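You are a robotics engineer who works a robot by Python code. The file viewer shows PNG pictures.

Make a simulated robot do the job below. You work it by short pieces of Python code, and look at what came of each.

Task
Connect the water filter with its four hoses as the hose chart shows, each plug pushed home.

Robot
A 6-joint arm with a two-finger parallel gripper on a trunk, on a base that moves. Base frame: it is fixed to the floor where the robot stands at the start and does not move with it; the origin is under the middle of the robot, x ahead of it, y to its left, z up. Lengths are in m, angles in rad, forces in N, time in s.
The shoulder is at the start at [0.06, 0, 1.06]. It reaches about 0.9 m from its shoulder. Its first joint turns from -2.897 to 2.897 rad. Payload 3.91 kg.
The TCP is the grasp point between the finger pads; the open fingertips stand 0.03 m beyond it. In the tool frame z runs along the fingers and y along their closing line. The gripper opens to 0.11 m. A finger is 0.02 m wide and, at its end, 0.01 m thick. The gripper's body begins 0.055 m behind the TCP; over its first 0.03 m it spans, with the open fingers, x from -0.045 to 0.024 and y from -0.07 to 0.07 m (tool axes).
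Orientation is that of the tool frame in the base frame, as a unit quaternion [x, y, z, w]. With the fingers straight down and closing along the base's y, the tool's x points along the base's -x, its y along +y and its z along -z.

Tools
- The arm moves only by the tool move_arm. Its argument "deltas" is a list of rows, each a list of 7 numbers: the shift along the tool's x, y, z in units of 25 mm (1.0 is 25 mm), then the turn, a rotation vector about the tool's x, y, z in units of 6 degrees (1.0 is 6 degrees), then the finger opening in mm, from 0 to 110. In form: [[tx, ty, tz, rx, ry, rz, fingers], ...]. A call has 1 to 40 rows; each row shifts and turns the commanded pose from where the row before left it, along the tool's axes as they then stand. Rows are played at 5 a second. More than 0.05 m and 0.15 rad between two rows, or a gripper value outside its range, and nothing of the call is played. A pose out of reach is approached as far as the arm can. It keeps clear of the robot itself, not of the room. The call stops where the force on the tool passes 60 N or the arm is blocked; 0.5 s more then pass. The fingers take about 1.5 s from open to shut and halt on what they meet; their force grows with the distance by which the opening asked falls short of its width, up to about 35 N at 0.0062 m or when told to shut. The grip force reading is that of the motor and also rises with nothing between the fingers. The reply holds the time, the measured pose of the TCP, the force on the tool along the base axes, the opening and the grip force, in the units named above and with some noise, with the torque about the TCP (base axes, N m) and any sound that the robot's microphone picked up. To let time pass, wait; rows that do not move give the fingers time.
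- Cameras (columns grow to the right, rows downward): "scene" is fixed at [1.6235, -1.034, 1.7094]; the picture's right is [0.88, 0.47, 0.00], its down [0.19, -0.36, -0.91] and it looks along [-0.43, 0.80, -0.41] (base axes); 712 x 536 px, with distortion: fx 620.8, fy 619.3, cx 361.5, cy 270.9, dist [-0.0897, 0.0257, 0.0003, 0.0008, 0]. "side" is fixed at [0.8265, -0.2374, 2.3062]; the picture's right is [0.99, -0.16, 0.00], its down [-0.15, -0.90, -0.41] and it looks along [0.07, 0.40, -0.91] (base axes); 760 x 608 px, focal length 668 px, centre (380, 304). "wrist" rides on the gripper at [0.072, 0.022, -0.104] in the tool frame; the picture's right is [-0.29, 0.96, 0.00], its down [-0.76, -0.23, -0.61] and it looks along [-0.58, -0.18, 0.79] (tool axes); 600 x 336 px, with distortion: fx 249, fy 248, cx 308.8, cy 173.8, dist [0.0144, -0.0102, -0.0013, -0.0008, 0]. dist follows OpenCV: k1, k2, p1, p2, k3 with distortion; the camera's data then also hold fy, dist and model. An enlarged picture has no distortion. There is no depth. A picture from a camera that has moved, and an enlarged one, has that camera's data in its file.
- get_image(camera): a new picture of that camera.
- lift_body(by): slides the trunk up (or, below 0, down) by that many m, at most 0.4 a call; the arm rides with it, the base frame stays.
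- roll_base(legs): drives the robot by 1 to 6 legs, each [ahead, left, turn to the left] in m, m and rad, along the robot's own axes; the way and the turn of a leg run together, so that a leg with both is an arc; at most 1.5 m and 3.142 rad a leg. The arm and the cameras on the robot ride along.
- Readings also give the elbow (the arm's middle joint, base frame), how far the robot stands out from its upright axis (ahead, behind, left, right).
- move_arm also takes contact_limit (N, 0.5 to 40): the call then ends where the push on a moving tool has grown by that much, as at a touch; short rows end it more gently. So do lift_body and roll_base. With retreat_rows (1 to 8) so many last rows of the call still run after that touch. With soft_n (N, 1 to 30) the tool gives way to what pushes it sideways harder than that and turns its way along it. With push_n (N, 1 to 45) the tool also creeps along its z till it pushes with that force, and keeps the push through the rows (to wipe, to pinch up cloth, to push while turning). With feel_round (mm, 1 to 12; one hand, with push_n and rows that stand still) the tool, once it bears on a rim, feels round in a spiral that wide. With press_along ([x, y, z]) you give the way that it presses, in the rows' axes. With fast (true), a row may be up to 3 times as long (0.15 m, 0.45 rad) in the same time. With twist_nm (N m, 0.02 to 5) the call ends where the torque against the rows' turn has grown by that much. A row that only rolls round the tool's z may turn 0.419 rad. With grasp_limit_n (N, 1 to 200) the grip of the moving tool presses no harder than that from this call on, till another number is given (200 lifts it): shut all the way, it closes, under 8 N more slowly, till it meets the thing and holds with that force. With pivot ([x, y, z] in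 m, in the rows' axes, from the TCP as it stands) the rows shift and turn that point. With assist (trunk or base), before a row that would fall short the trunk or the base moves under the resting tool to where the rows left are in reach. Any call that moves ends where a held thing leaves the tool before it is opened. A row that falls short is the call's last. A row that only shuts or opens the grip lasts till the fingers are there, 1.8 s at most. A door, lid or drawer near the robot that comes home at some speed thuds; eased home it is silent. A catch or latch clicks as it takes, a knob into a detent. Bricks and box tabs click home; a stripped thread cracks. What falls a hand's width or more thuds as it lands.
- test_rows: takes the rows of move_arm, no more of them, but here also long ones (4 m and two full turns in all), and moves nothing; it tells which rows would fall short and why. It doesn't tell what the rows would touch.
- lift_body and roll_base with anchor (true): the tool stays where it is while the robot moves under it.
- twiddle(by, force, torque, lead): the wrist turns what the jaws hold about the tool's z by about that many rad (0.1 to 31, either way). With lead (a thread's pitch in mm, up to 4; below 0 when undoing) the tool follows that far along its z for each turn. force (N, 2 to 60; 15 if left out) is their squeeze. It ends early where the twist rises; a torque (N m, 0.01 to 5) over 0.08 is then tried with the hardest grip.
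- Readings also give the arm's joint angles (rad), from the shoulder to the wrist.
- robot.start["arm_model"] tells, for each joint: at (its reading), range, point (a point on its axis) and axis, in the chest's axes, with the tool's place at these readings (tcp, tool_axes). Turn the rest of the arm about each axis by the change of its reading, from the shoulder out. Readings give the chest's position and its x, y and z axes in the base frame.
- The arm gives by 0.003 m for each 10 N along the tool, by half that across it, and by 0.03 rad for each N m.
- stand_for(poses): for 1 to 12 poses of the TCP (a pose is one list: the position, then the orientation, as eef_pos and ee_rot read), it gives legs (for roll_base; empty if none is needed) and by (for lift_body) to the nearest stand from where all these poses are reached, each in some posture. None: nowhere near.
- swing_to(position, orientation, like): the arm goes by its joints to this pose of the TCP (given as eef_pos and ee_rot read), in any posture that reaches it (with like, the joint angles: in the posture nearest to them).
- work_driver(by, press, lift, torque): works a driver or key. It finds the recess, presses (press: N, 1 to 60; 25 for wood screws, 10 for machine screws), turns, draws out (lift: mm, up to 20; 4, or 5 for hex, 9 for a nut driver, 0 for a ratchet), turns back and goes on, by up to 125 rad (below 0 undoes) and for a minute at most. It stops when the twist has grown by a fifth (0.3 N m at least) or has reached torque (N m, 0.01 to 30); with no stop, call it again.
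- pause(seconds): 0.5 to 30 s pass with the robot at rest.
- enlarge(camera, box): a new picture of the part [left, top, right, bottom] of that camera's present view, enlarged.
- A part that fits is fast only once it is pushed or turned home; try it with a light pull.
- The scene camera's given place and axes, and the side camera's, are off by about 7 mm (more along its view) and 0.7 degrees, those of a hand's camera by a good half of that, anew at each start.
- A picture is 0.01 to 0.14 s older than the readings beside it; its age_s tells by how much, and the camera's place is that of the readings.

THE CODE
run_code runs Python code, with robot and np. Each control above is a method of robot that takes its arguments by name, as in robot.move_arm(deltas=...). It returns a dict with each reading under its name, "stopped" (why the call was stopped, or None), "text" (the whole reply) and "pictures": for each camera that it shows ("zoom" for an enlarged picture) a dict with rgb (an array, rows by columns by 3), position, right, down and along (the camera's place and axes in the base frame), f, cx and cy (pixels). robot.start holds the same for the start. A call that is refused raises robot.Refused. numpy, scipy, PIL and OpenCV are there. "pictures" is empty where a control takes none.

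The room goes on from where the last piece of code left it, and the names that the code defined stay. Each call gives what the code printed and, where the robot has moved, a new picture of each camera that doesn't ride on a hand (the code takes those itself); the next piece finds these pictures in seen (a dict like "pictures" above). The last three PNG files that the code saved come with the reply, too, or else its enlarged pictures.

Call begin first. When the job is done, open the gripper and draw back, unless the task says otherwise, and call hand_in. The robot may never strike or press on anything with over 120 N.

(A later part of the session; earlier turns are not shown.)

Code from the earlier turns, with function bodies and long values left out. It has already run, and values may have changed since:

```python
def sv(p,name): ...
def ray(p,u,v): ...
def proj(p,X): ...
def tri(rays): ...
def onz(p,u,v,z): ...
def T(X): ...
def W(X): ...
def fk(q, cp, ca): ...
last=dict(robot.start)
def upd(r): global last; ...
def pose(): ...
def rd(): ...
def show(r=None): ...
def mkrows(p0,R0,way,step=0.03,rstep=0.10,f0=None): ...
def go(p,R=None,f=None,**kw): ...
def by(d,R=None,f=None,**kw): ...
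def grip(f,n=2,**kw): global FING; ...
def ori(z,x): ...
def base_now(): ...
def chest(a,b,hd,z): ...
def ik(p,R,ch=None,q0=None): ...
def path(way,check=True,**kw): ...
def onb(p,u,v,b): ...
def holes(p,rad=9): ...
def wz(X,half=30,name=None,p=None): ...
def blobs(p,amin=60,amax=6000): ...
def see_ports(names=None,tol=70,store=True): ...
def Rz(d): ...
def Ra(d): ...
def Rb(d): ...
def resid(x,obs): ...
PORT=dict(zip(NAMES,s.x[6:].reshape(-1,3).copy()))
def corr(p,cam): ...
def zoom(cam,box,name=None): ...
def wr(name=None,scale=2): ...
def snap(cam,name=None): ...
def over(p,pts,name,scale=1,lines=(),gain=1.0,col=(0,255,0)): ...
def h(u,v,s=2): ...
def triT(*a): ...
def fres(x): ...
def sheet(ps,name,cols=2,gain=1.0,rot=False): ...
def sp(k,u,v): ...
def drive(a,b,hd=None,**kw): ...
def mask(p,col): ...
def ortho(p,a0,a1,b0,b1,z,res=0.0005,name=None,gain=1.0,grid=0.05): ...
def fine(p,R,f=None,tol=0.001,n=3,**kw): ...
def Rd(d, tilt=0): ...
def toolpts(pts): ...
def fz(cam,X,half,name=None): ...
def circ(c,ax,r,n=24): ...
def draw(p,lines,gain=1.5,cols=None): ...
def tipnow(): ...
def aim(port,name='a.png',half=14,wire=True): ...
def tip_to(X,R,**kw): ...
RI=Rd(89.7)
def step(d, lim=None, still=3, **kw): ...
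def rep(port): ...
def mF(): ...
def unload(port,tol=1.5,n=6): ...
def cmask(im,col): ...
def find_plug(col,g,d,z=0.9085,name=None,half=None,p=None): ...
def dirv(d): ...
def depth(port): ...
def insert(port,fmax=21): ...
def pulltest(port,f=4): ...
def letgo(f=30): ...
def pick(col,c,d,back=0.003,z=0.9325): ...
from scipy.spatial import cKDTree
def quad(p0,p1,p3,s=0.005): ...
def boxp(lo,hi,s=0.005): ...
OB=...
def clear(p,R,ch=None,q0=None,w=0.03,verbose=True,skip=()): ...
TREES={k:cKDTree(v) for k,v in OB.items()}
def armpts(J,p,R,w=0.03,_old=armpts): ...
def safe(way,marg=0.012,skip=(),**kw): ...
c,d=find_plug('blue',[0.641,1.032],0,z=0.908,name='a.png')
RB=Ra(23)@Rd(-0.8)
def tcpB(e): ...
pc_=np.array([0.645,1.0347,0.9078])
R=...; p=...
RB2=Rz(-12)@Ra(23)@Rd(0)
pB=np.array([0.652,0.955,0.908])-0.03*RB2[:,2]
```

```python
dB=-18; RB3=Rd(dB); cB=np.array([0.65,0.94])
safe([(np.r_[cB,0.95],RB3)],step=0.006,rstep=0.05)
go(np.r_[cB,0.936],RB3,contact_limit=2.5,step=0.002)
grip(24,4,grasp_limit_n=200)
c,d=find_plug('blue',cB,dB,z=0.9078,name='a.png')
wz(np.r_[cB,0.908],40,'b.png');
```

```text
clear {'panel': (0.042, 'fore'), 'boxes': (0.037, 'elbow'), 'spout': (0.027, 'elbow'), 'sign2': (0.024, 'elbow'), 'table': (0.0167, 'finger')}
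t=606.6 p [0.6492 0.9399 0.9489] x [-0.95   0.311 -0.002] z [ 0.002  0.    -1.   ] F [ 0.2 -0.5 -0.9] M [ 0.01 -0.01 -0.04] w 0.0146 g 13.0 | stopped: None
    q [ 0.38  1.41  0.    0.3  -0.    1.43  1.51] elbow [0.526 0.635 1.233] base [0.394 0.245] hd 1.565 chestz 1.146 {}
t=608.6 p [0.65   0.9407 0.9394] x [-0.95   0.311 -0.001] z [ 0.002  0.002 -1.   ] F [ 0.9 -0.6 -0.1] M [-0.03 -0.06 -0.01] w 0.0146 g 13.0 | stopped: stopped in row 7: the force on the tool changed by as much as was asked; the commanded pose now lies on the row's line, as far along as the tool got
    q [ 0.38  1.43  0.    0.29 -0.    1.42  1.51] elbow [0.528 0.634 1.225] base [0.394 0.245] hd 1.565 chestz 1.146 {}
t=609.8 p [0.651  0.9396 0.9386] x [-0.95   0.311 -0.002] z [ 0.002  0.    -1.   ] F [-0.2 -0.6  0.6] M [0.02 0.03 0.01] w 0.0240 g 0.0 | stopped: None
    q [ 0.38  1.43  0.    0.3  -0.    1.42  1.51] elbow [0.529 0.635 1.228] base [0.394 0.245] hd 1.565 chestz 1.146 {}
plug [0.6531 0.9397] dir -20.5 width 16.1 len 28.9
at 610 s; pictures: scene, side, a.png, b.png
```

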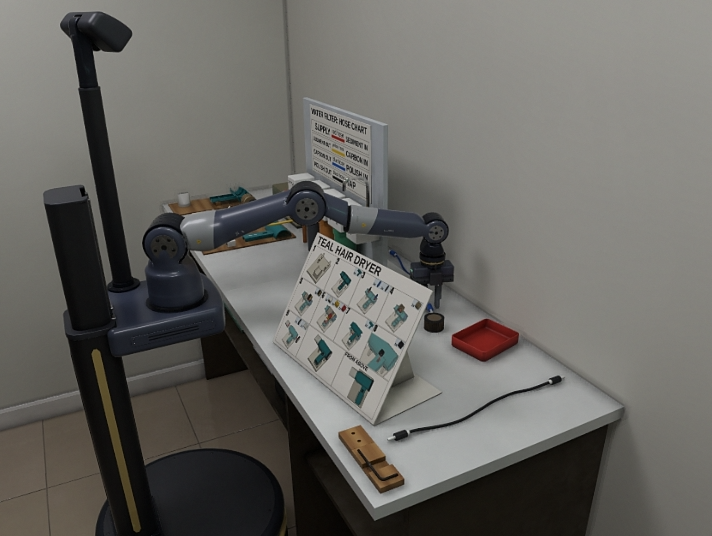

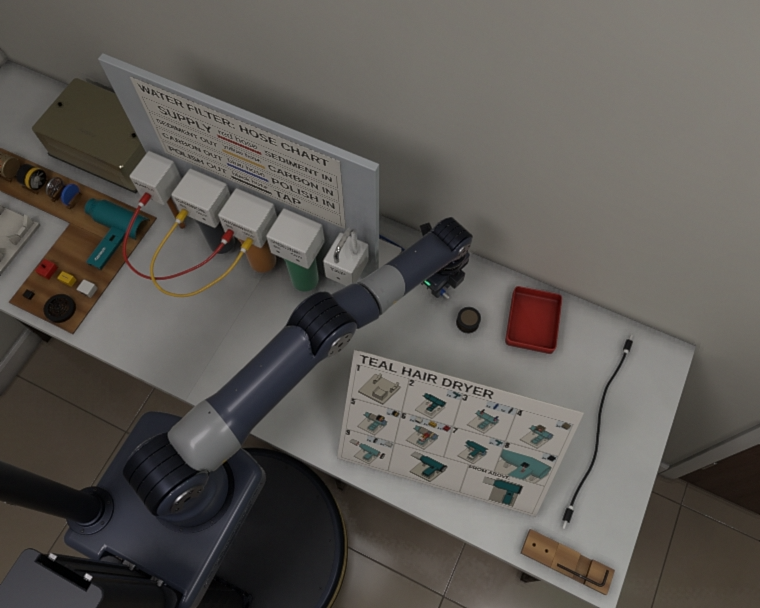

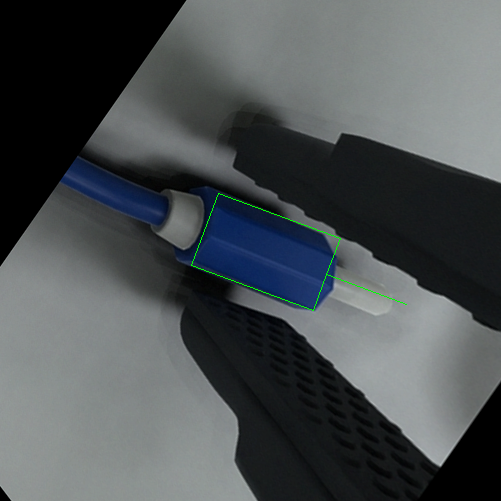

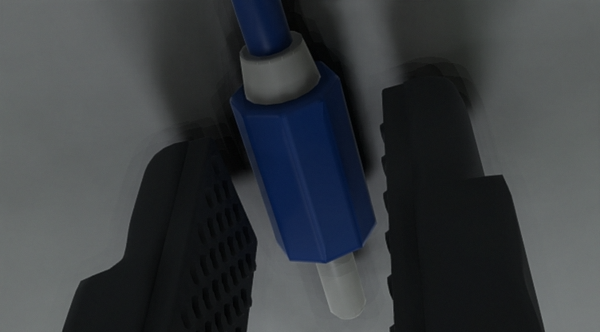

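```python
fine([0.649,0.941,0.9325],Rd(-20),24,contact_limit=3)
grip(0,4)
zoom('wrist',[230,105,390,195],'b.png')
safe([([0.655,0.94,0.98],Rz(-18)@Ra(3)@Rd(0)),([0.69,0.94,1.08],Rz(-12)@Ra(18)@Rd(0)),([0.71,0.91,1.20],Rz(-8)@Ra(28)@Rd(0)),([0.71,0.86,1.33],Rz(0)@Ra(30)@Rd(0))],step=0.010)
upd(robot.pause(seconds=1))
zoom('scene',[300,90,520,330],'a.png');
```

```text
t=612.5 p [0.6506 0.94   0.9332] x [-0.942  0.337  0.002] z [-0.002 -0.    -1.   ] F [ 0.1  0.9 -0.4] M [-0.03  0.02  0.02] w 0.0240 g 0.0 | stopped: None
    q [0.38 1.44 0.   0.3  0.   1.4  1.53] elbow [0.529 0.634 1.222] base [0.394 0.245] hd 1.565 chestz 1.146 {}
t=613.6 p [0.6504 0.9415 0.9322] x [-0.942  0.337  0.001] z [-0.002 -0.002 -1.   ] F [-0.1 -0.1  0.3] M [-0.    0.02  0.  ] w 0.0143 g 35.6 | stopped: None
    q [0.38 1.44 0.   0.28 0.   1.42 1.53] elbow [0.528 0.638 1.221] base [0.394 0.245] hd 1.565 chestz 1.146 {}
clear {'panel': (0.047, 'fore'), 'spout': (0.024, 'elbow'), 'sign2': (0.039, 'elbow'), 'table': (0.0491, 'finger')}
t=623.1 p [0.7109 0.8581 1.3289] x [-1.     0.004 -0.001] z [ 0.003  0.501 -0.865] F [ 0.   0.3 -1.3] M [-0.03 -0.05 -0.02] w 0.0143 g 35.1 | stopped: None
    q [0.61 0.72 0.   0.55 0.29 1.43 0.99] elbow [0.522 0.483 1.438] base [0.394 0.245] hd 1.565 chestz 1.146 {}
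at 624 s; pictures: scene, side, b.png, a.png
```

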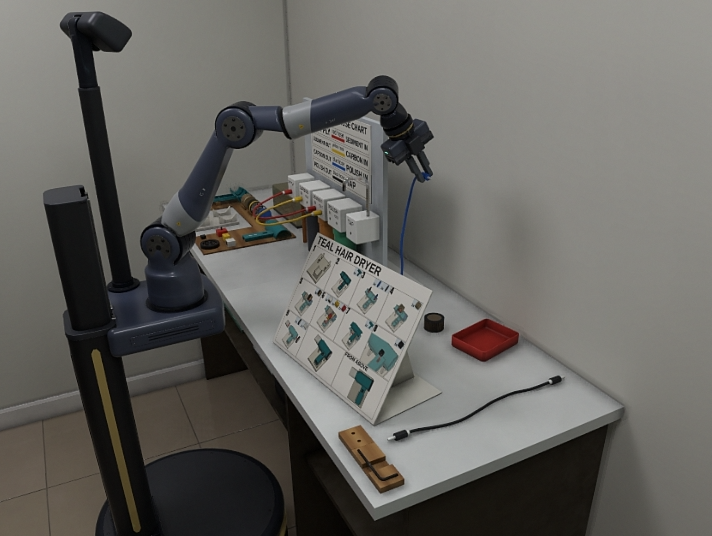

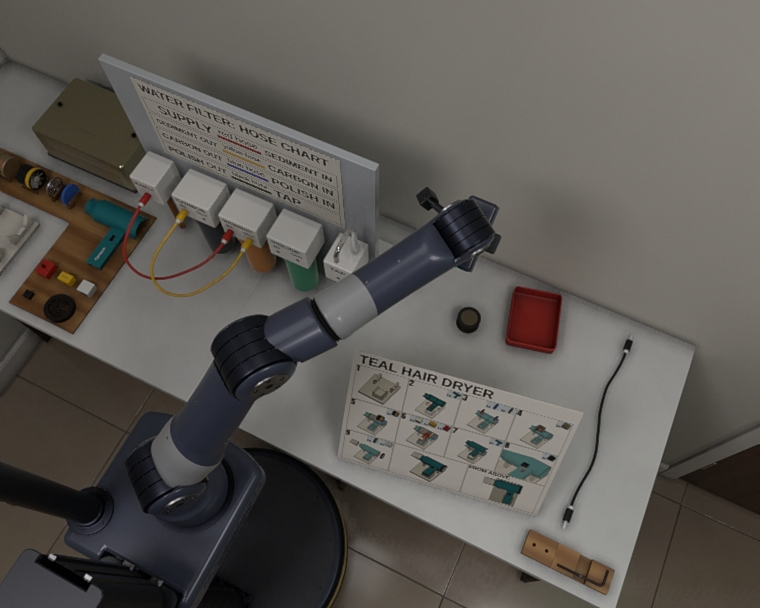

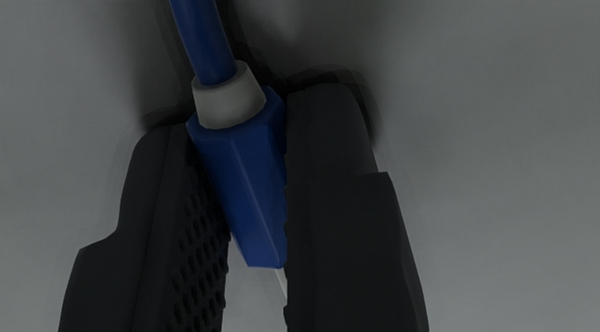

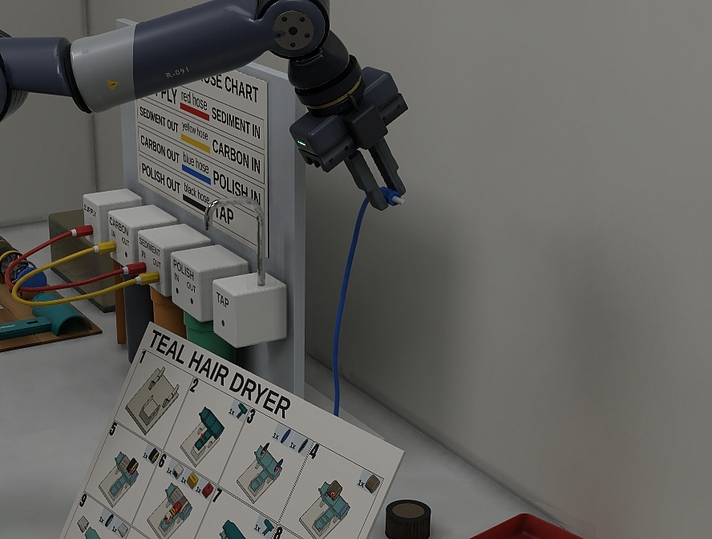

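```python
safe([([0.70,0.78,1.355],Ra(25)@Rd(0)),([0.665,0.70,1.355],Ra(18)@Rd(0)),([0.63,0.62,1.35],Ra(8)@Rd(0)),([0.52,0.60,1.345],Rd(0))],step=0.008)
drive(0.30,0.175)
upd(robot.pause(seconds=1))
zoom('scene',[130,90,400,330],'a.png');
```

```text
clear {}
t=635.5 p [0.5201 0.5973 1.3475] x [-1.     0.003 -0.001] z [ 0.001  0.003 -1.   ] F [ 0.3  0.3 -0.9] M [-0.   -0.01 -0.02] w 0.0143 g 35.2 | stopped: None
    q [0.4  0.04 0.   1.32 0.   1.78 1.17] elbow [0.389 0.29  1.51 ] base [0.394 0.245] hd 1.565 chestz 1.145 {}
t=637.0 p [0.4269 0.5277 1.3475] x [-1.    -0.001  0.   ] z [ 0.  0. -1.] F [-0.  -0.3 -1.4] M [-0.03 -0.03 -0.01] w 0.0143 g 35.0 | stopped: None
    q [0.4  0.04 0.   1.32 0.   1.78 1.17] elbow [0.297 0.22  1.51 ] base [0.299 0.174] hd 1.568 chestz 1.146 {}
at 638 s; pictures: scene, side, a.png
```

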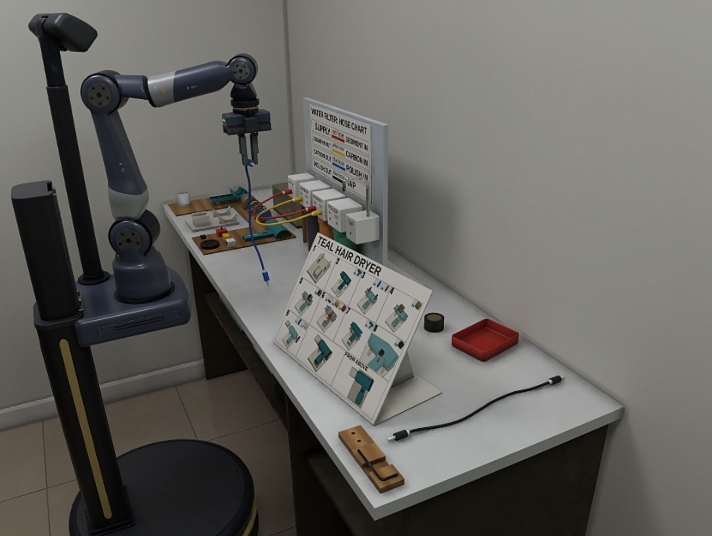

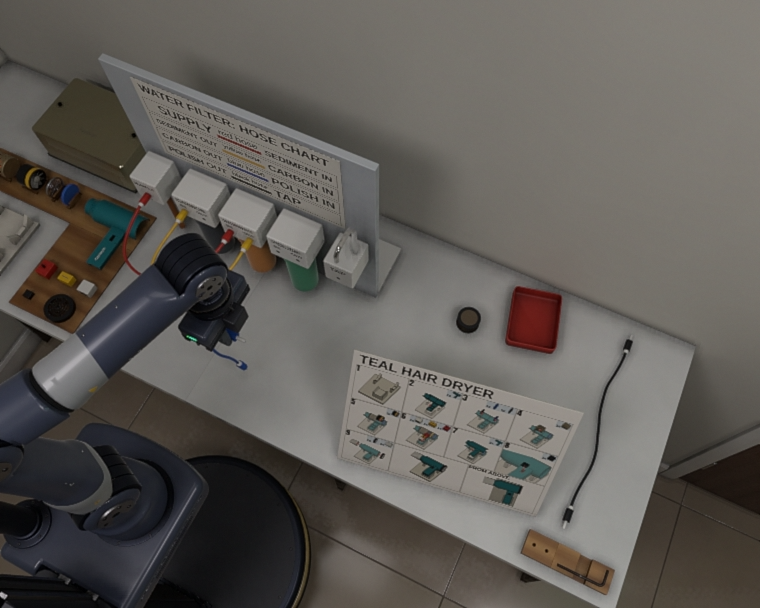

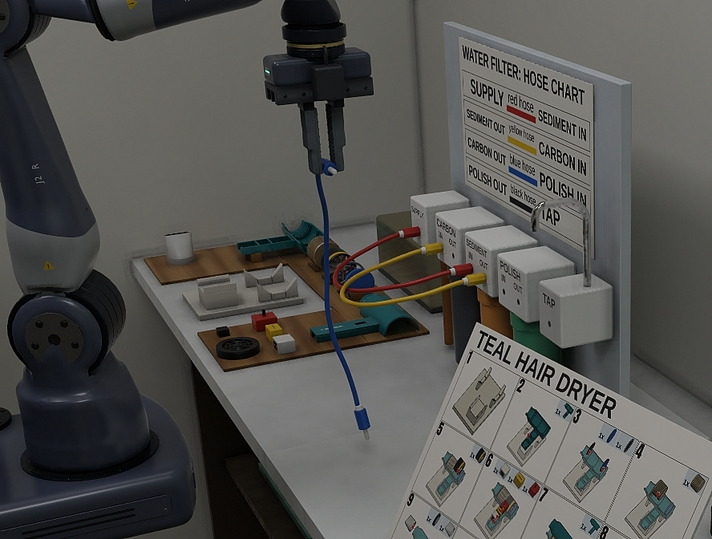

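```python
path([([0.235,0.52,1.33],Rd(0))],step=0.008)
upd(robot.pause(seconds=2))
safe([([0.245,0.52,1.306],Rd(0)),([0.315,0.52,1.275],Rd(0)),([0.405,0.525,1.20],Rd(0)),([0.475,0.53,1.11],Rd(0)),([0.505,0.535,1.04],Rd(0))],step=0.008)
snap('side','b.png')
safe([([0.465,0.62,1.08],Rd(25)),([0.395,0.69,1.12],Rd(55)),([0.341,0.725,1.125],RI)],step=0.008,rstep=0.06)
HOLD=dict(tip=np.array([-0.0318,0,0.0247]),ax=np.array([-1.,0,0]))
tip_to(PORT['PIN']-[0,0.007,0],RI,contact_limit=3)
zz=aim('PIN','a.png')
pc=zoom('scene',[150,170,370,350],'c.png')
```

```text
t=645.6 p [0.2347 0.5196 1.3286] x [-1.    -0.001 -0.002] z [ 0.002  0.001 -1.   ] F [ 0.1  0.4 -0.1] M [-0.07 -0.05  0.01] w 0.0143 g 34.8 | stopped: None
    q [-0.24 -0.04  0.    1.44 -0.    1.73  1.8 ] elbow [0.313 0.193 1.507] base [0.299 0.174] hd 1.568 chestz 1.146 {}
clear {'sign2': (0.046, 'body')}
t=659.7 p [0.5048 0.5366 1.0407] x [-1.    -0.001  0.003] z [-0.003  0.001 -1.   ] F [-0.  -0.3  0.4] M [ 0.01 -0.02 -0.02] w 0.0143 g 35.2 | stopped: None
    q [0.59 0.44 0.   1.84 0.   0.86 0.98] elbow [0.374 0.341 1.49 ] base [0.299 0.174] hd 1.568 chestz 1.146 {}
clear {'boxes': (0.032, 'body')}
t=668.9 p [0.3404 0.7248 1.1251] x [-0.011 -1.     0.   ] z [ 0.  0. -1.] F [-0.9 -0.5 -0.1] M [ 0.01 -0.   -0.02] w 0.0143 g 34.8 | stopped: None
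    q [ 0.08  0.6   0.    1.29  0.    1.25 -0.07] elbow [0.318 0.415 1.462] base [0.299 0.174] hd 1.568 chestz 1.145 {}
t=672.2 p [0.3368 0.7444 1.1246] x [ 0.001 -1.    -0.004] z [ 0.005  0.004 -1.   ] F [-0.  -0.3  0.5] M [0.04 0.03 0.01] w 0.0143 g 35.1 | stopped: None
    q [ 0.06  0.65  0.    1.21 -0.    1.28 -0.07] elbow [0.316 0.426 1.454] base [0.299 0.174] hd 1.568 chestz 1.145 {}
scene hole px [414. 262.] tip px [381. 268.] mm/px 0.198
side hole px [429. 227.] tip px [397. 269.] mm/px 0.130
tip-port [-0.7753 -6.9595 -0.2595] axis [-0.0005  1.      0.0044]
at 673 s; pictures: scene, side, b.png, a.png, c.png
```

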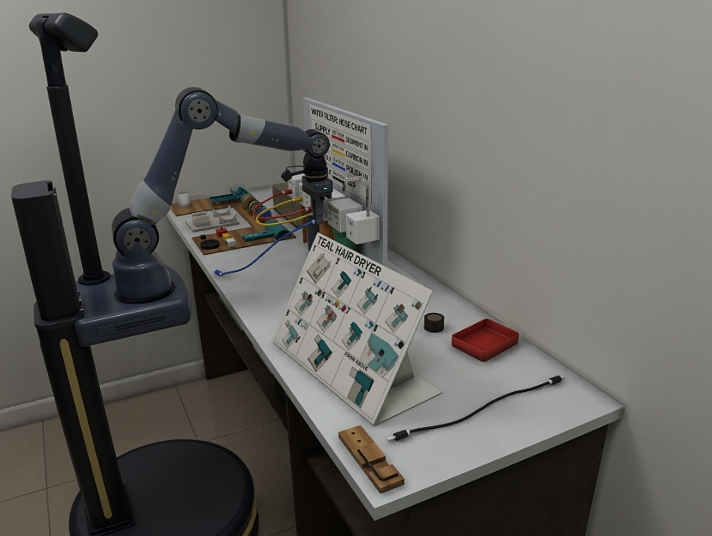

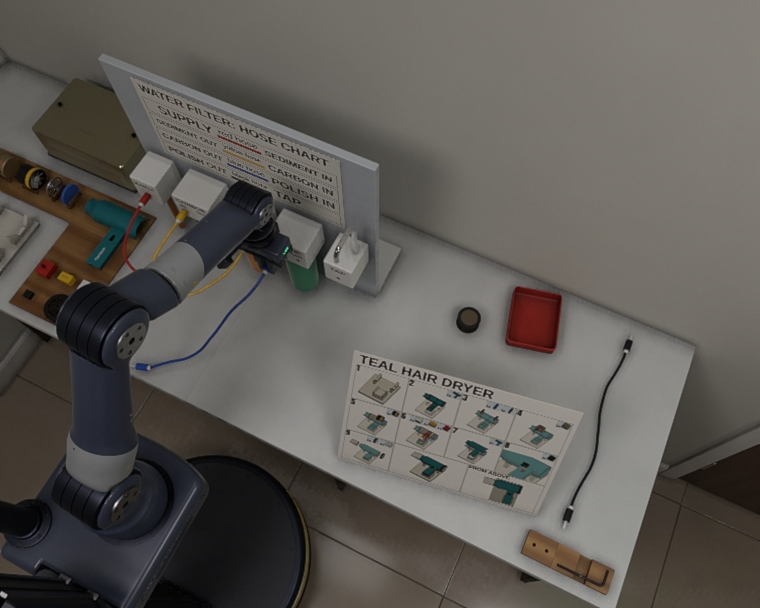

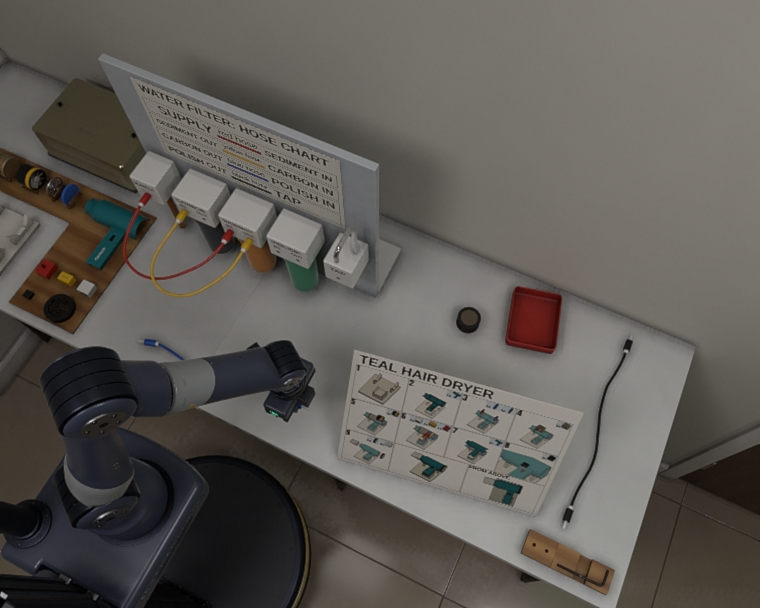

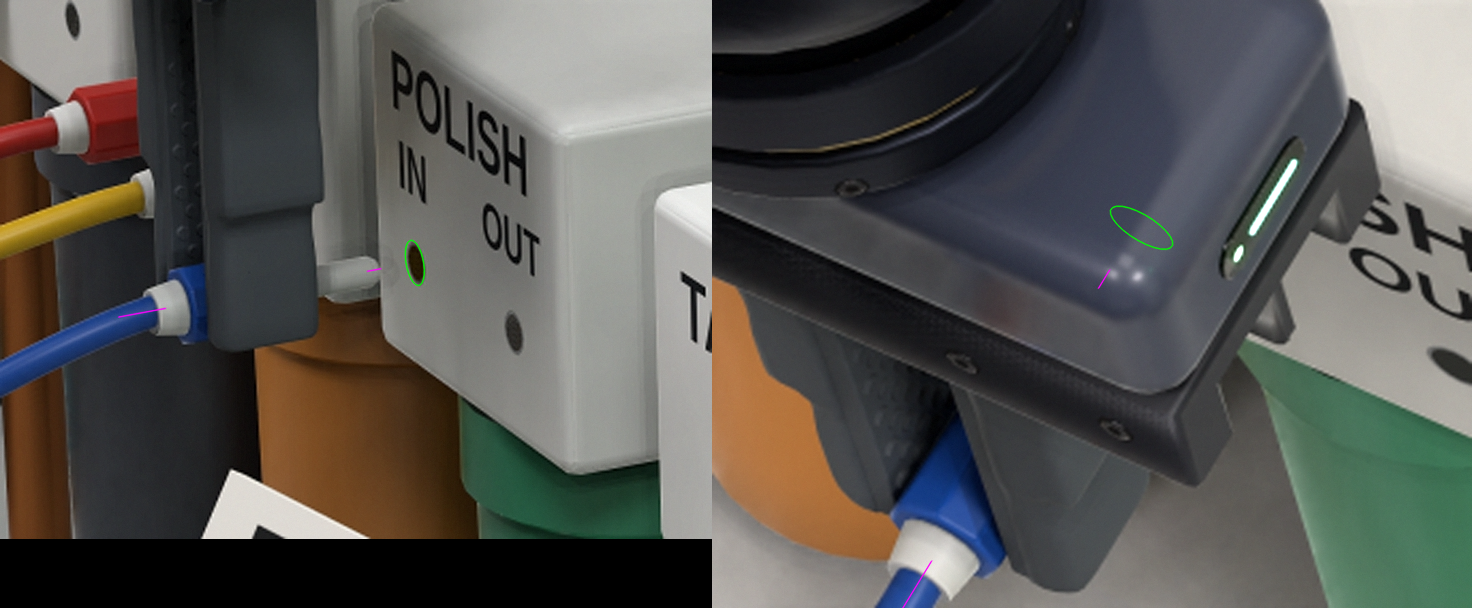

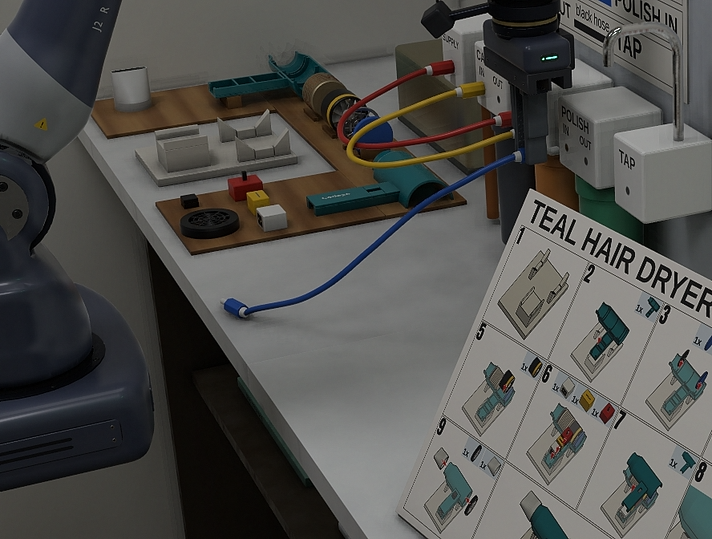

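```python
HOLD['tip']=np.array([-0.0312,0,0.0253])
step([0,0,0.0006])
ok=insert('PIN')
if ok and depth('PIN')>0.0135:
    pulltest('PIN',2.5); letgo(28)
    go([0.30,0.66,1.22],RI,quiet=True)
    drive(0.22,0.14)
    zz=aim('PIN','a.png',wire=False)
    g=np.array([0.137,0.507])
    path([([0.18,0.52,1.2],Rd(150)),([g[0],g[1]-0.01,1.16],Rd(195),50),([g[0],g[1]-0.015,1.03],Rd(195))])
    c,d=find_plug('blue',g,195,name='b.png')
    wr('c.png');
```

```text
tip-port mm [-0.9 -5.5 -0.3] F [ 0.7 -0.3 -0.9] M [-0.02 -0.01  0.01] w 0.0143  ['mean force: [-0.15, 0.54, -0.15]']
tip-port mm [-1.3 -2.7 -1.9] F [-0.2 -0.6 -0.3] M [-0.01  0.01  0.  ] w 0.0143  ['mean force: [-0.28, 0.05, -0.32]']
tip-port mm [ 0.8 -2.8  0. ] F [ 0.   0.5 -0.3] M [ 0.03 -0.01  0.02] w 0.0143  ['mean force: [-0.11, 0.06, -0.09]']
tip-port mm [0.3 1.5 0.1] F [ 0.7 -0.3 -0.1] M [0.01 0.01 0.  ] w 0.0143  ['mean force: [0.23, -0.16, -0.2]']
tip-port mm [1.3 1.9 1.4] F [-0.5 -1.6  0.4] M [-0.04  0.02  0.01] w 0.0143  ['mean force: [-1.14, -1.29, -0.45]']
tip-port mm [1.3 2.  1.3] F [-0.2 -7.9 -0.1] M [-0.13 -0.02 -0.02] w 0.0143  ['mean force: [-4.02, -6.55, -0.02]']
BLOCKED at rim
at 680 s; pictures: scene, side
```

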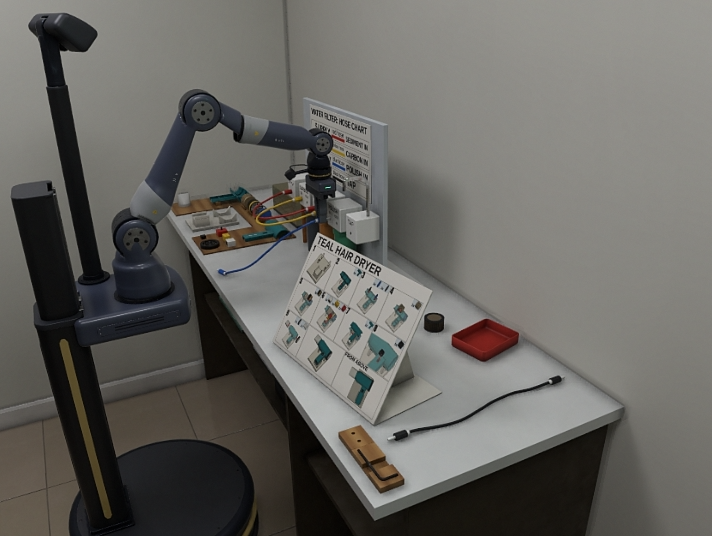

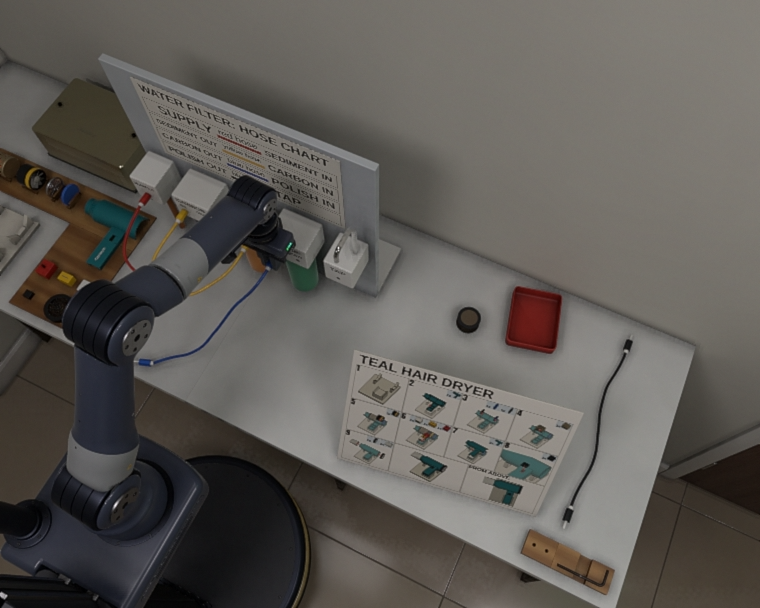

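```python
zz=aim('PIN','a.png',half=10)
step([0,-0.004,0]); rep('PIN')
step([-0.0013,0,-0.0015]); rep('PIN')
zz=aim('PIN','b.png',half=10)
```

```text
scene hole px [414. 255.] tip px [426. 249.] mm/px 0.198
side hole px [429. 235.] tip px [444. 222.] mm/px 0.130
tip-port [1.2896 2.0144 1.3038] axis [ 0.0022  1.     -0.0063]
tip-port mm [0.9 0.8 0.7] F [ 0.2 -0.6 -0.2] M [ 0.01 -0.    0.04] w 0.0143  ['mean force: [0.31, 0.08, -0.24]']
tip-port mm [-0.4  1.6 -0.9] F [-0.1  0.4 -0.4] M [0.02 0.   0.03] w 0.0143  ['mean force: [-0.47, -0.15, -0.4]']
scene hole px [414. 255.] tip px [421. 258.] mm/px 0.198
side hole px [429. 235.] tip px [433. 228.] mm/px 0.130
tip-port [-0.4121  1.591  -0.9178] axis [-0.0005  1.      0.0026]
at 682 s; pictures: scene, side, a.png, b.png
```

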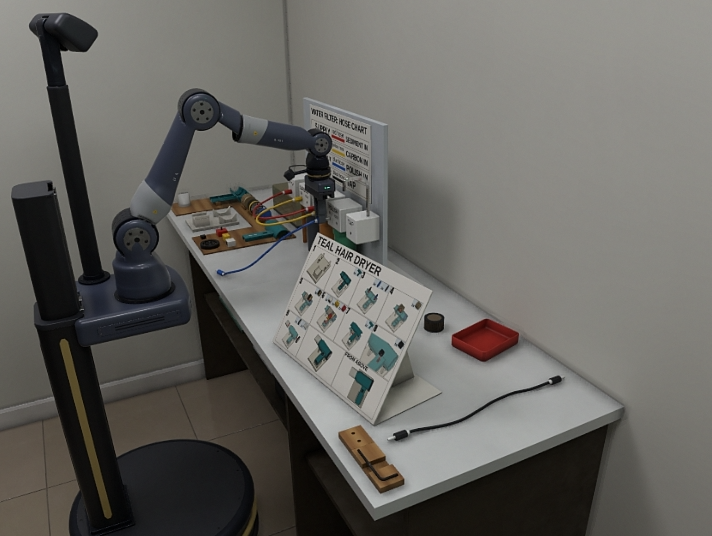

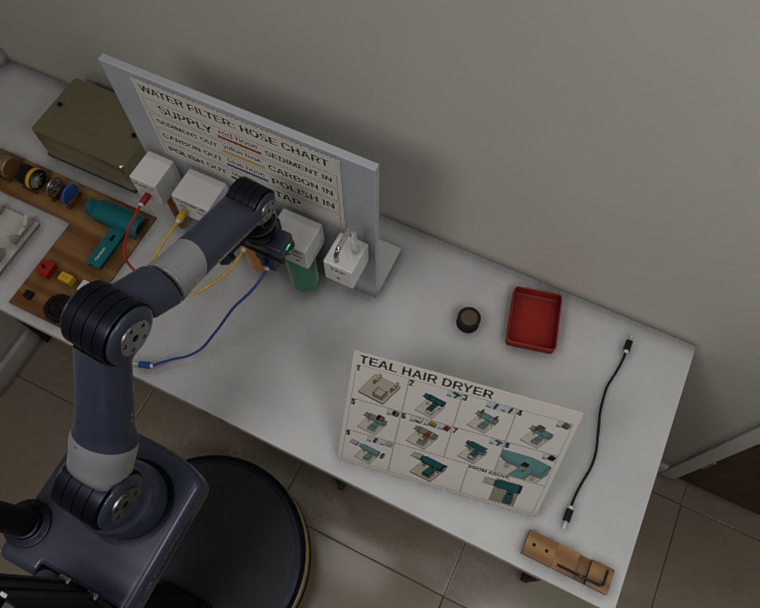

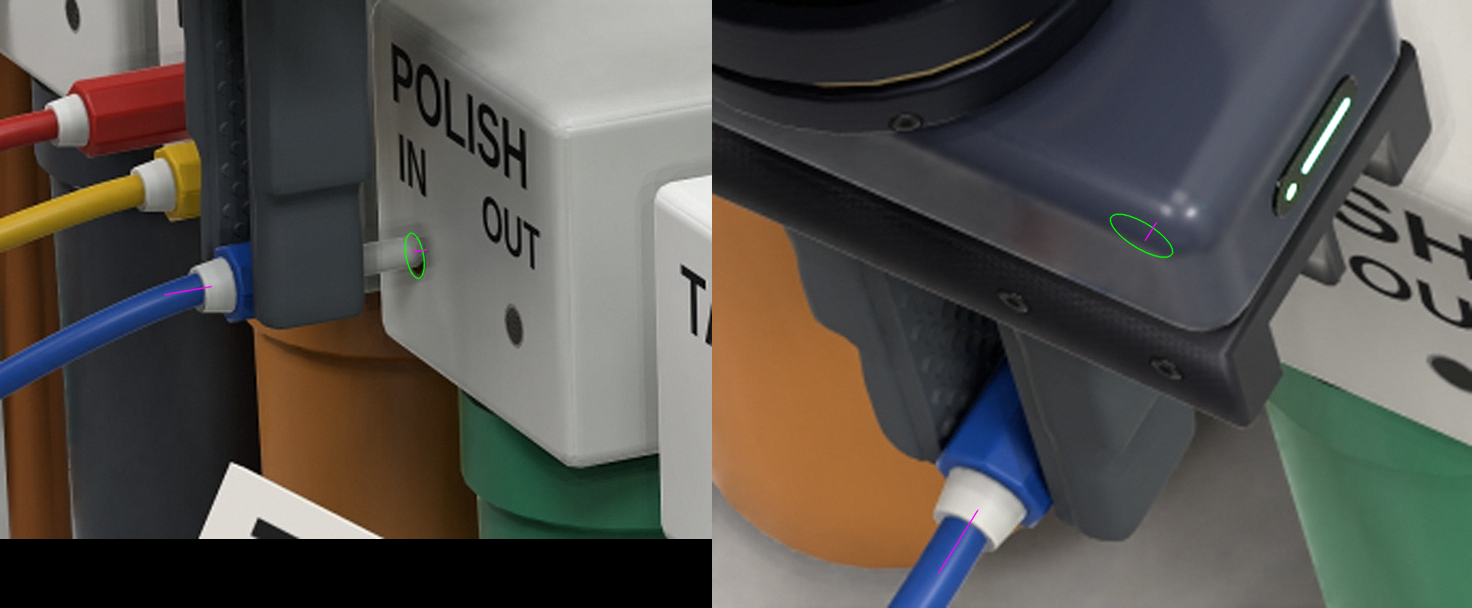

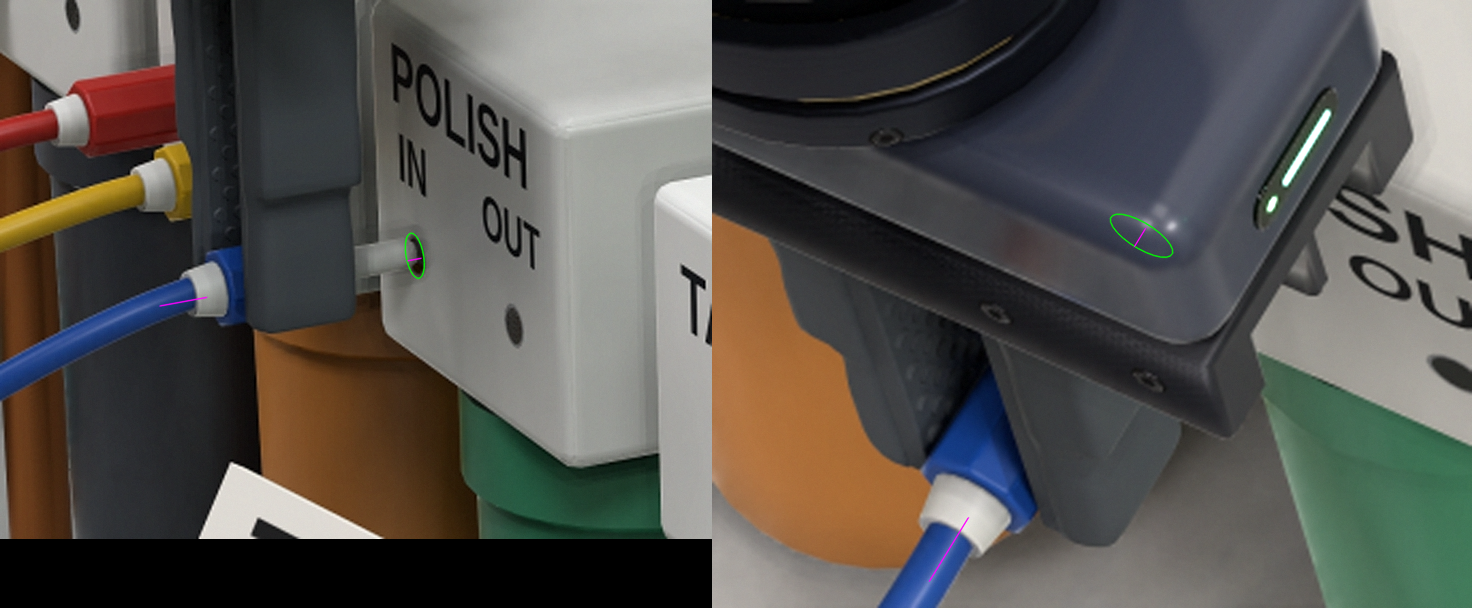

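```python
ok=insert('PIN')
if ok and depth('PIN')>0.0135:
    pulltest('PIN',2.5); letgo(28)
    go([0.30,0.66,1.22],RI,quiet=True)
    drive(0.22,0.14)
    zz=aim('PIN','a.png',wire=False)
    g=np.array([0.137,0.507])
    path([([0.18,0.52,1.2],Rd(150)),([g[0],g[1]-0.01,1.16],Rd(195),50),([g[0],g[1]-0.015,1.03],Rd(195))])
    c,d=find_plug('blue',g,195,name='b.png')
    wr('c.png');
```

```text
tip-port mm [-0.2  1.8 -0.3] F [ 0.5 -0.9 -0.5] M [ 0.01  0.03 -0.02] w 0.0143  ['mean force: [-0.03, 0.2, -0.06]']
tip-port mm [ 0.5  3.5 -0.7] F [-1.  -0.1 -1.4] M [-0.04  0.01  0.02] w 0.0143  ['mean force: [-0.67, -0.58, -1.48]']
tip-port mm [-0.6  6.5 -0.6] F [ 2.7 -1.8  1.4] M [ 0.03 -0.06 -0.07] w 0.0143  ['mean force: [0.51, -3.69, 1.5]']
tip-port mm [-0.3  8.1 -1.3] F [ 0.9 -4.  -0.6] M [-0.13  0.01 -0.08] w 0.0143  ['mean force: [-1.36, -4.18, -0.24]']
tip-port mm [ 1.4  8.9 -1.5] F [ 2.3 -4.1  1.1] M [-0.04 -0.06 -0.06] w 0.0143  ['mean force: [-0.22, -3.71, 0.66]']
tip-port mm [-0.6 12.1 -1.3] F [ 2.2 -4.2 -0.1] M [-0.09 -0.04  0.  ] w 0.0143  ['mean force: [-1.13, -4.36, -0.91]']
tip-port mm [-0.2 11.3 -1.2] F [ 1.1 -5.4 -1.6] M [-0.14 -0.03 -0.02] w 0.0143  ['mean force: [-2.85, -5.5, -0.93]']
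tip-port mm [-0.4 14.1 -1.4] F [ -0.4 -10.    0.7] M [-0.23  0.03  0.01] w 0.0143  ['mean force: [-7.26, -8.56, 0.02]']
tip-port mm [-0.7 14.1 -1.8] F [  0.6 -12.7   0. ] M [-0.29 -0.01  0.06] w 0.0143  ['mean force: [-7.09, -11.07, 0.09]']
tip-port mm [ 0.3 17.5 -2.2] F [ 1.  -9.8  1.4] M [-0.2  -0.04 -0.02] w 0.0143  ['mean force: [-5.54, -8.05, 1.81]', 'heard: snap']
tip-port mm [-0.4 17.7 -1.3] F [ 1.2 -9.7 -0.3] M [-0.25 -0.01 -0.04] w 0.0143  ['mean force: [-5.06, -8.22, -0.47]']
tip-port mm [-0.4 17.8 -1.3] F [ -1.2 -18.5   0.8] M [-0.31  0.   -0.01] w 0.0143  ['mean force: [-11.22, -14.0, 1.43]']
tip-port mm [-0.5 17.7 -1.3] F [ -0.5 -20.5   1.4] M [-0.35  0.03  0.04] w 0.0143  ['mean force: [-12.56, -17.26, 1.37]']
heard ['snap'] depth 17.7
tip-port mm [-0.4 17.6 -1.2] F [ 0.5  7.2 -2. ] M [ 0.11 -0.02  0.  ] w 0.0143  ['mean force: [4.1, 5.31, -1.88]']
pull: moved 0.1 mm at 6.7 N
tip-port mm [-0.4 17.6 -1.1] F [-0.9  4.5 -2.1] M [0.06 0.03 0.04] w 0.0143  ['mean force: [2.13, 4.47, -1.73]']
t=704.2 p [0.3379 0.7695 1.1245] x [ 0.001 -1.    -0.004] z [ 0.     0.004 -1.   ] F [-0.5  0.5  0.1] M [ 0.   -0.02 -0.02] w 0.0283 g 0.1 | stopped: None
    q [ 0.06  0.71  0.    1.1   0.    1.32 -0.07] elbow [0.317 0.451 1.437] base [0.299 0.174] hd 1.568 chestz 1.145 {}
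t=706.3 p [0.3385 0.7613 1.1845] x [ 0.001 -1.    -0.004] z [ 0.     0.004 -1.   ] F [-0.2  0.7  0.2] M [-0.02 -0.02  0.01] w 0.0283 g 0.0 | stopped: None
    q [ 0.07  0.65  0.    1.02  0.    1.46 -0.07] elbow [0.318 0.428 1.455] base [0.299 0.174] hd 1.568 chestz 1.145 {}
t=709.0 p [0.222  0.6267 1.2217] x [-0.008 -1.     0.001] z [-0.003 -0.001 -1.   ] F [-0.5  0.3  0. ] M [-0.01  0.02  0.01] w 0.0283 g 0.1 | stopped: None
    q [-0.    0.35  0.    1.34  0.    1.45  0.01] elbow [0.221 0.298 1.497] base [0.221 0.141] hd 1.575 chestz 1.146 {}
scene hole px [414. 262.] tip px [-424. -264.] mm/px 0.198
side hole px [429. 227.] tip px [-1070.   307.] mm/px 0.130
tip-port [-115.5143 -125.3288   96.0731] axis [ 0.0084  1.     -0.0009]
t=715.0 p [0.1356 0.4939 1.0294] x [ 0.965  0.264 -0.004] z [-0.003 -0.004 -1.   ] F [ 0.2 -0.1  0.1] M [ 0.    0.   -0.01] w 0.0503 g 0.0 | stopped: None
    q [-0.28  0.35  0.    2.03  0.    0.77 -1.56] elbow [0.196 0.291 1.497] base [0.221 0.141] hd 1.575 chestz 1.146 {}
plug [0.1335 0.506 ] dir 198.5 width 15.4 len 27.4
at 715 s; pictures: scene, side, a.png, b.png, c.png
```

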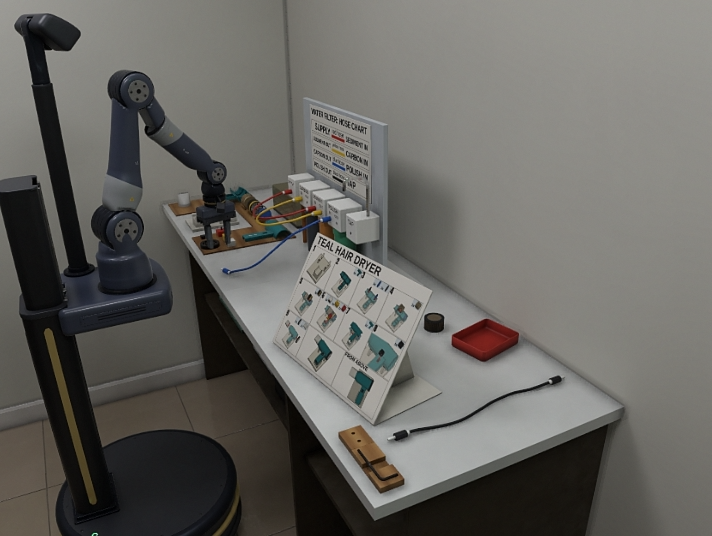

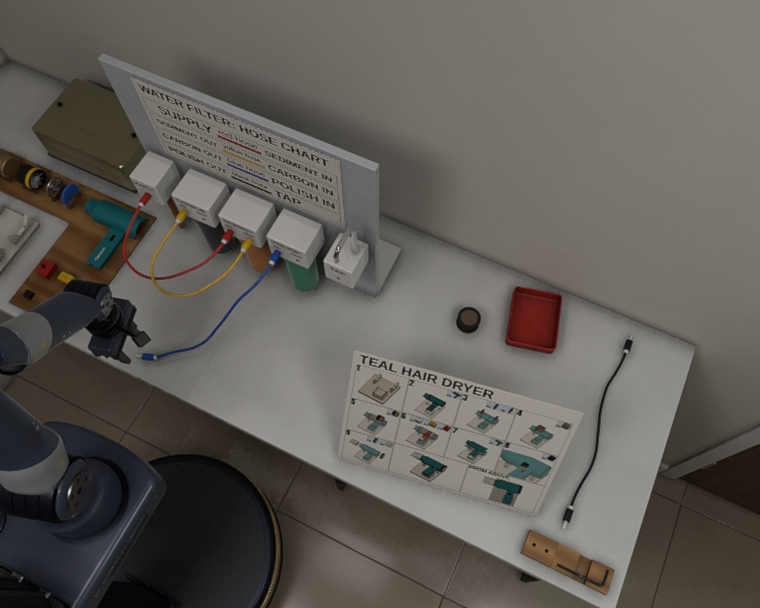

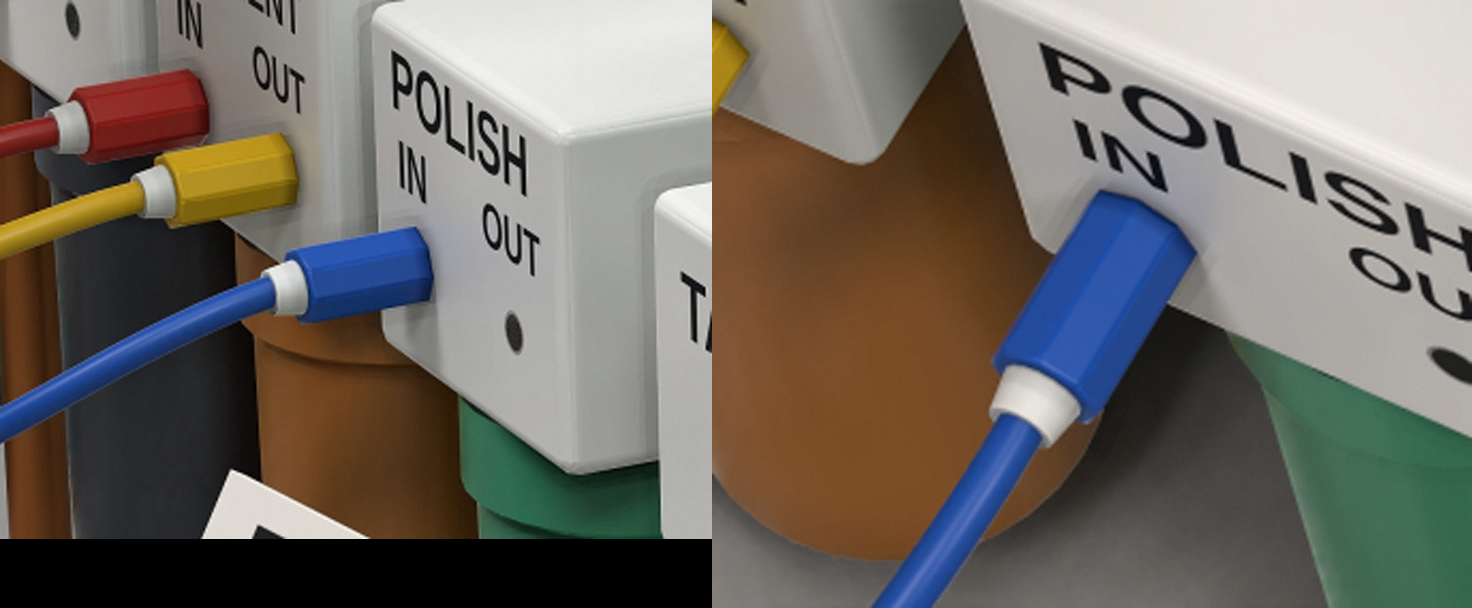

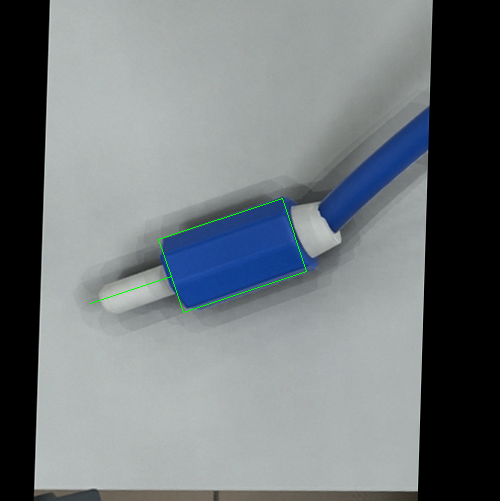

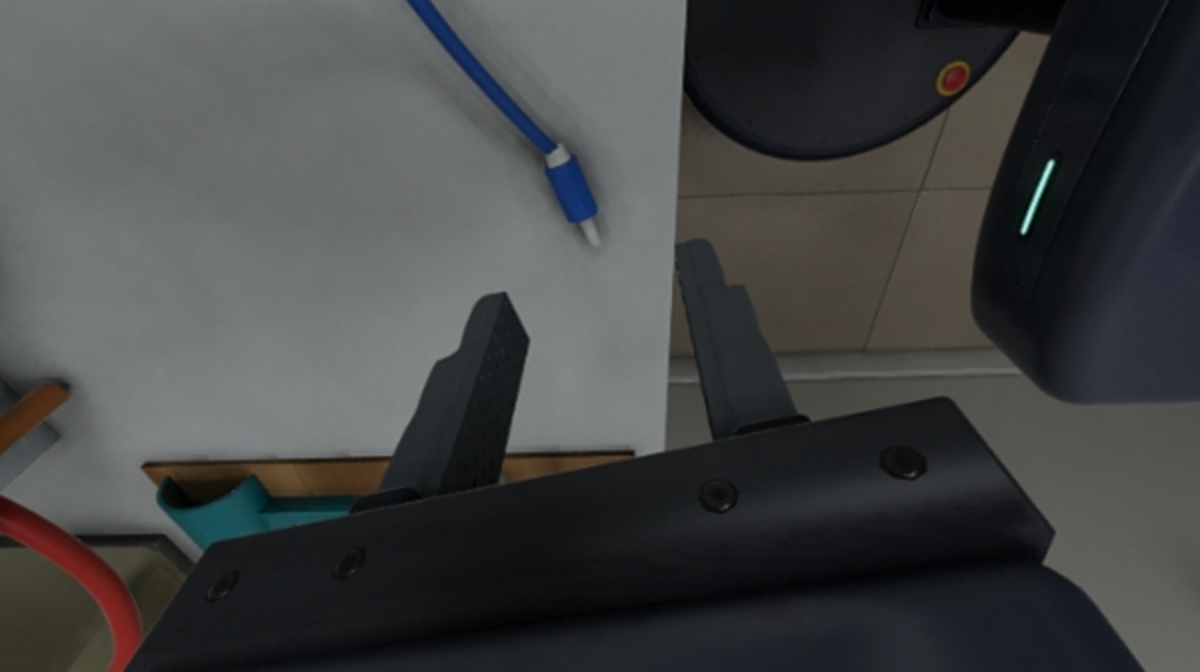

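```python
c,d=pick('blue',c,d)
path([([0.145,0.505,0.98],Rd(d)),([0.14,0.515,1.16],Rd(198)),([0.125,0.62,1.18],Rd(155)),([0.15,0.70,1.15],Rd(105)),([0.160,0.725,1.126],RI)],step=0.012,rstep=0.07)
HOLD=dict(tip=np.array([-0.0322,0,0.0245]),ax=np.array([-1.,0,0]))
tip_to(PORT['COUT']-[0,0.005,0],RI,contact_limit=3)
step([0,0,0])
zz=aim('COUT','a.png')
pc=zoom('scene',[210,140,370,280],'c.png')
```

```text
t=716.7 p [0.1358 0.508  0.9605] x [ 0.949  0.314 -0.006] z [-0.006 -0.001 -1.   ] F [-0.6  0.5  0.6] M [ 0.01 -0.03  0.01] w 0.0365 g 0.1 | stopped: None
    q [-0.27  0.57  0.    2.03  0.01  0.55 -1.63] elbow [0.178 0.363 1.466] base [0.221 0.141] hd 1.575 chestz 1.146 {}
plug [0.1349 0.5062] dir 199.2 width 15.0 len 28.2
t=719.0 p [0.1377 0.508  0.933 ] x [ 0.941  0.337 -0.001] z [-0.002  0.004 -1.   ] F [-0.5  0.6 -0.1] M [-0.02 -0.03  0.  ] w 0.0303 g 0.0 | stopped: None
    q [-0.27  0.65  0.    2.04  0.    0.45 -1.65] elbow [0.172 0.39  1.454] base [0.221 0.141] hd 1.575 chestz 1.146 {}
t=720.3 p [0.1377 0.508  0.9328] x [0.941 0.337 0.002] z [ 0.001  0.003 -1.   ] F [ 0.1 -0.1  0.3] M [-0.02 -0.   -0.01] w 0.0148 g 34.9 | stopped: None
    q [-0.27  0.65  0.    2.04  0.    0.45 -1.65] elbow [0.17  0.389 1.454] base [0.221 0.141] hd 1.575 chestz 1.146 {}
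t=731.5 p [0.1608 0.7246 1.1245] x [-0.014 -1.     0.003] z [-0.004 -0.003 -1.   ] F [-0.3 -0.7  0.2] M [-0.01  0.    0.  ] w 0.0148 g 34.5 | stopped: None
    q [-0.12  0.7   0.    1.13  0.    1.32  0.13] elbow [0.197 0.41  1.445] base [0.221 0.141] hd 1.575 chestz 1.146 {}
t=733.5 p [0.1608 0.7479 1.1257] x [-0.004 -1.    -0.004] z [ 0.002  0.004 -1.   ] F [ 0.4 -0.9 -0.2] M [-0.01  0.01 -0.01] w 0.0148 g 34.9 | stopped: None
    q [-0.12  0.75  0.    1.03 -0.    1.36  0.12] elbow [0.195 0.426 1.434] base [0.221 0.141] hd 1.575 chestz 1.146 {}
scene hole px [410. 260.] tip px [393. 260.] mm/px 0.215
side hole px [430. 231.] tip px [416. 256.] mm/px 0.136
tip-port [ 0.825  -4.3618  0.9147] axis [0.004  1.     0.0036]
at 734 s; pictures: scene, side, b.png, a.png, c.png
```

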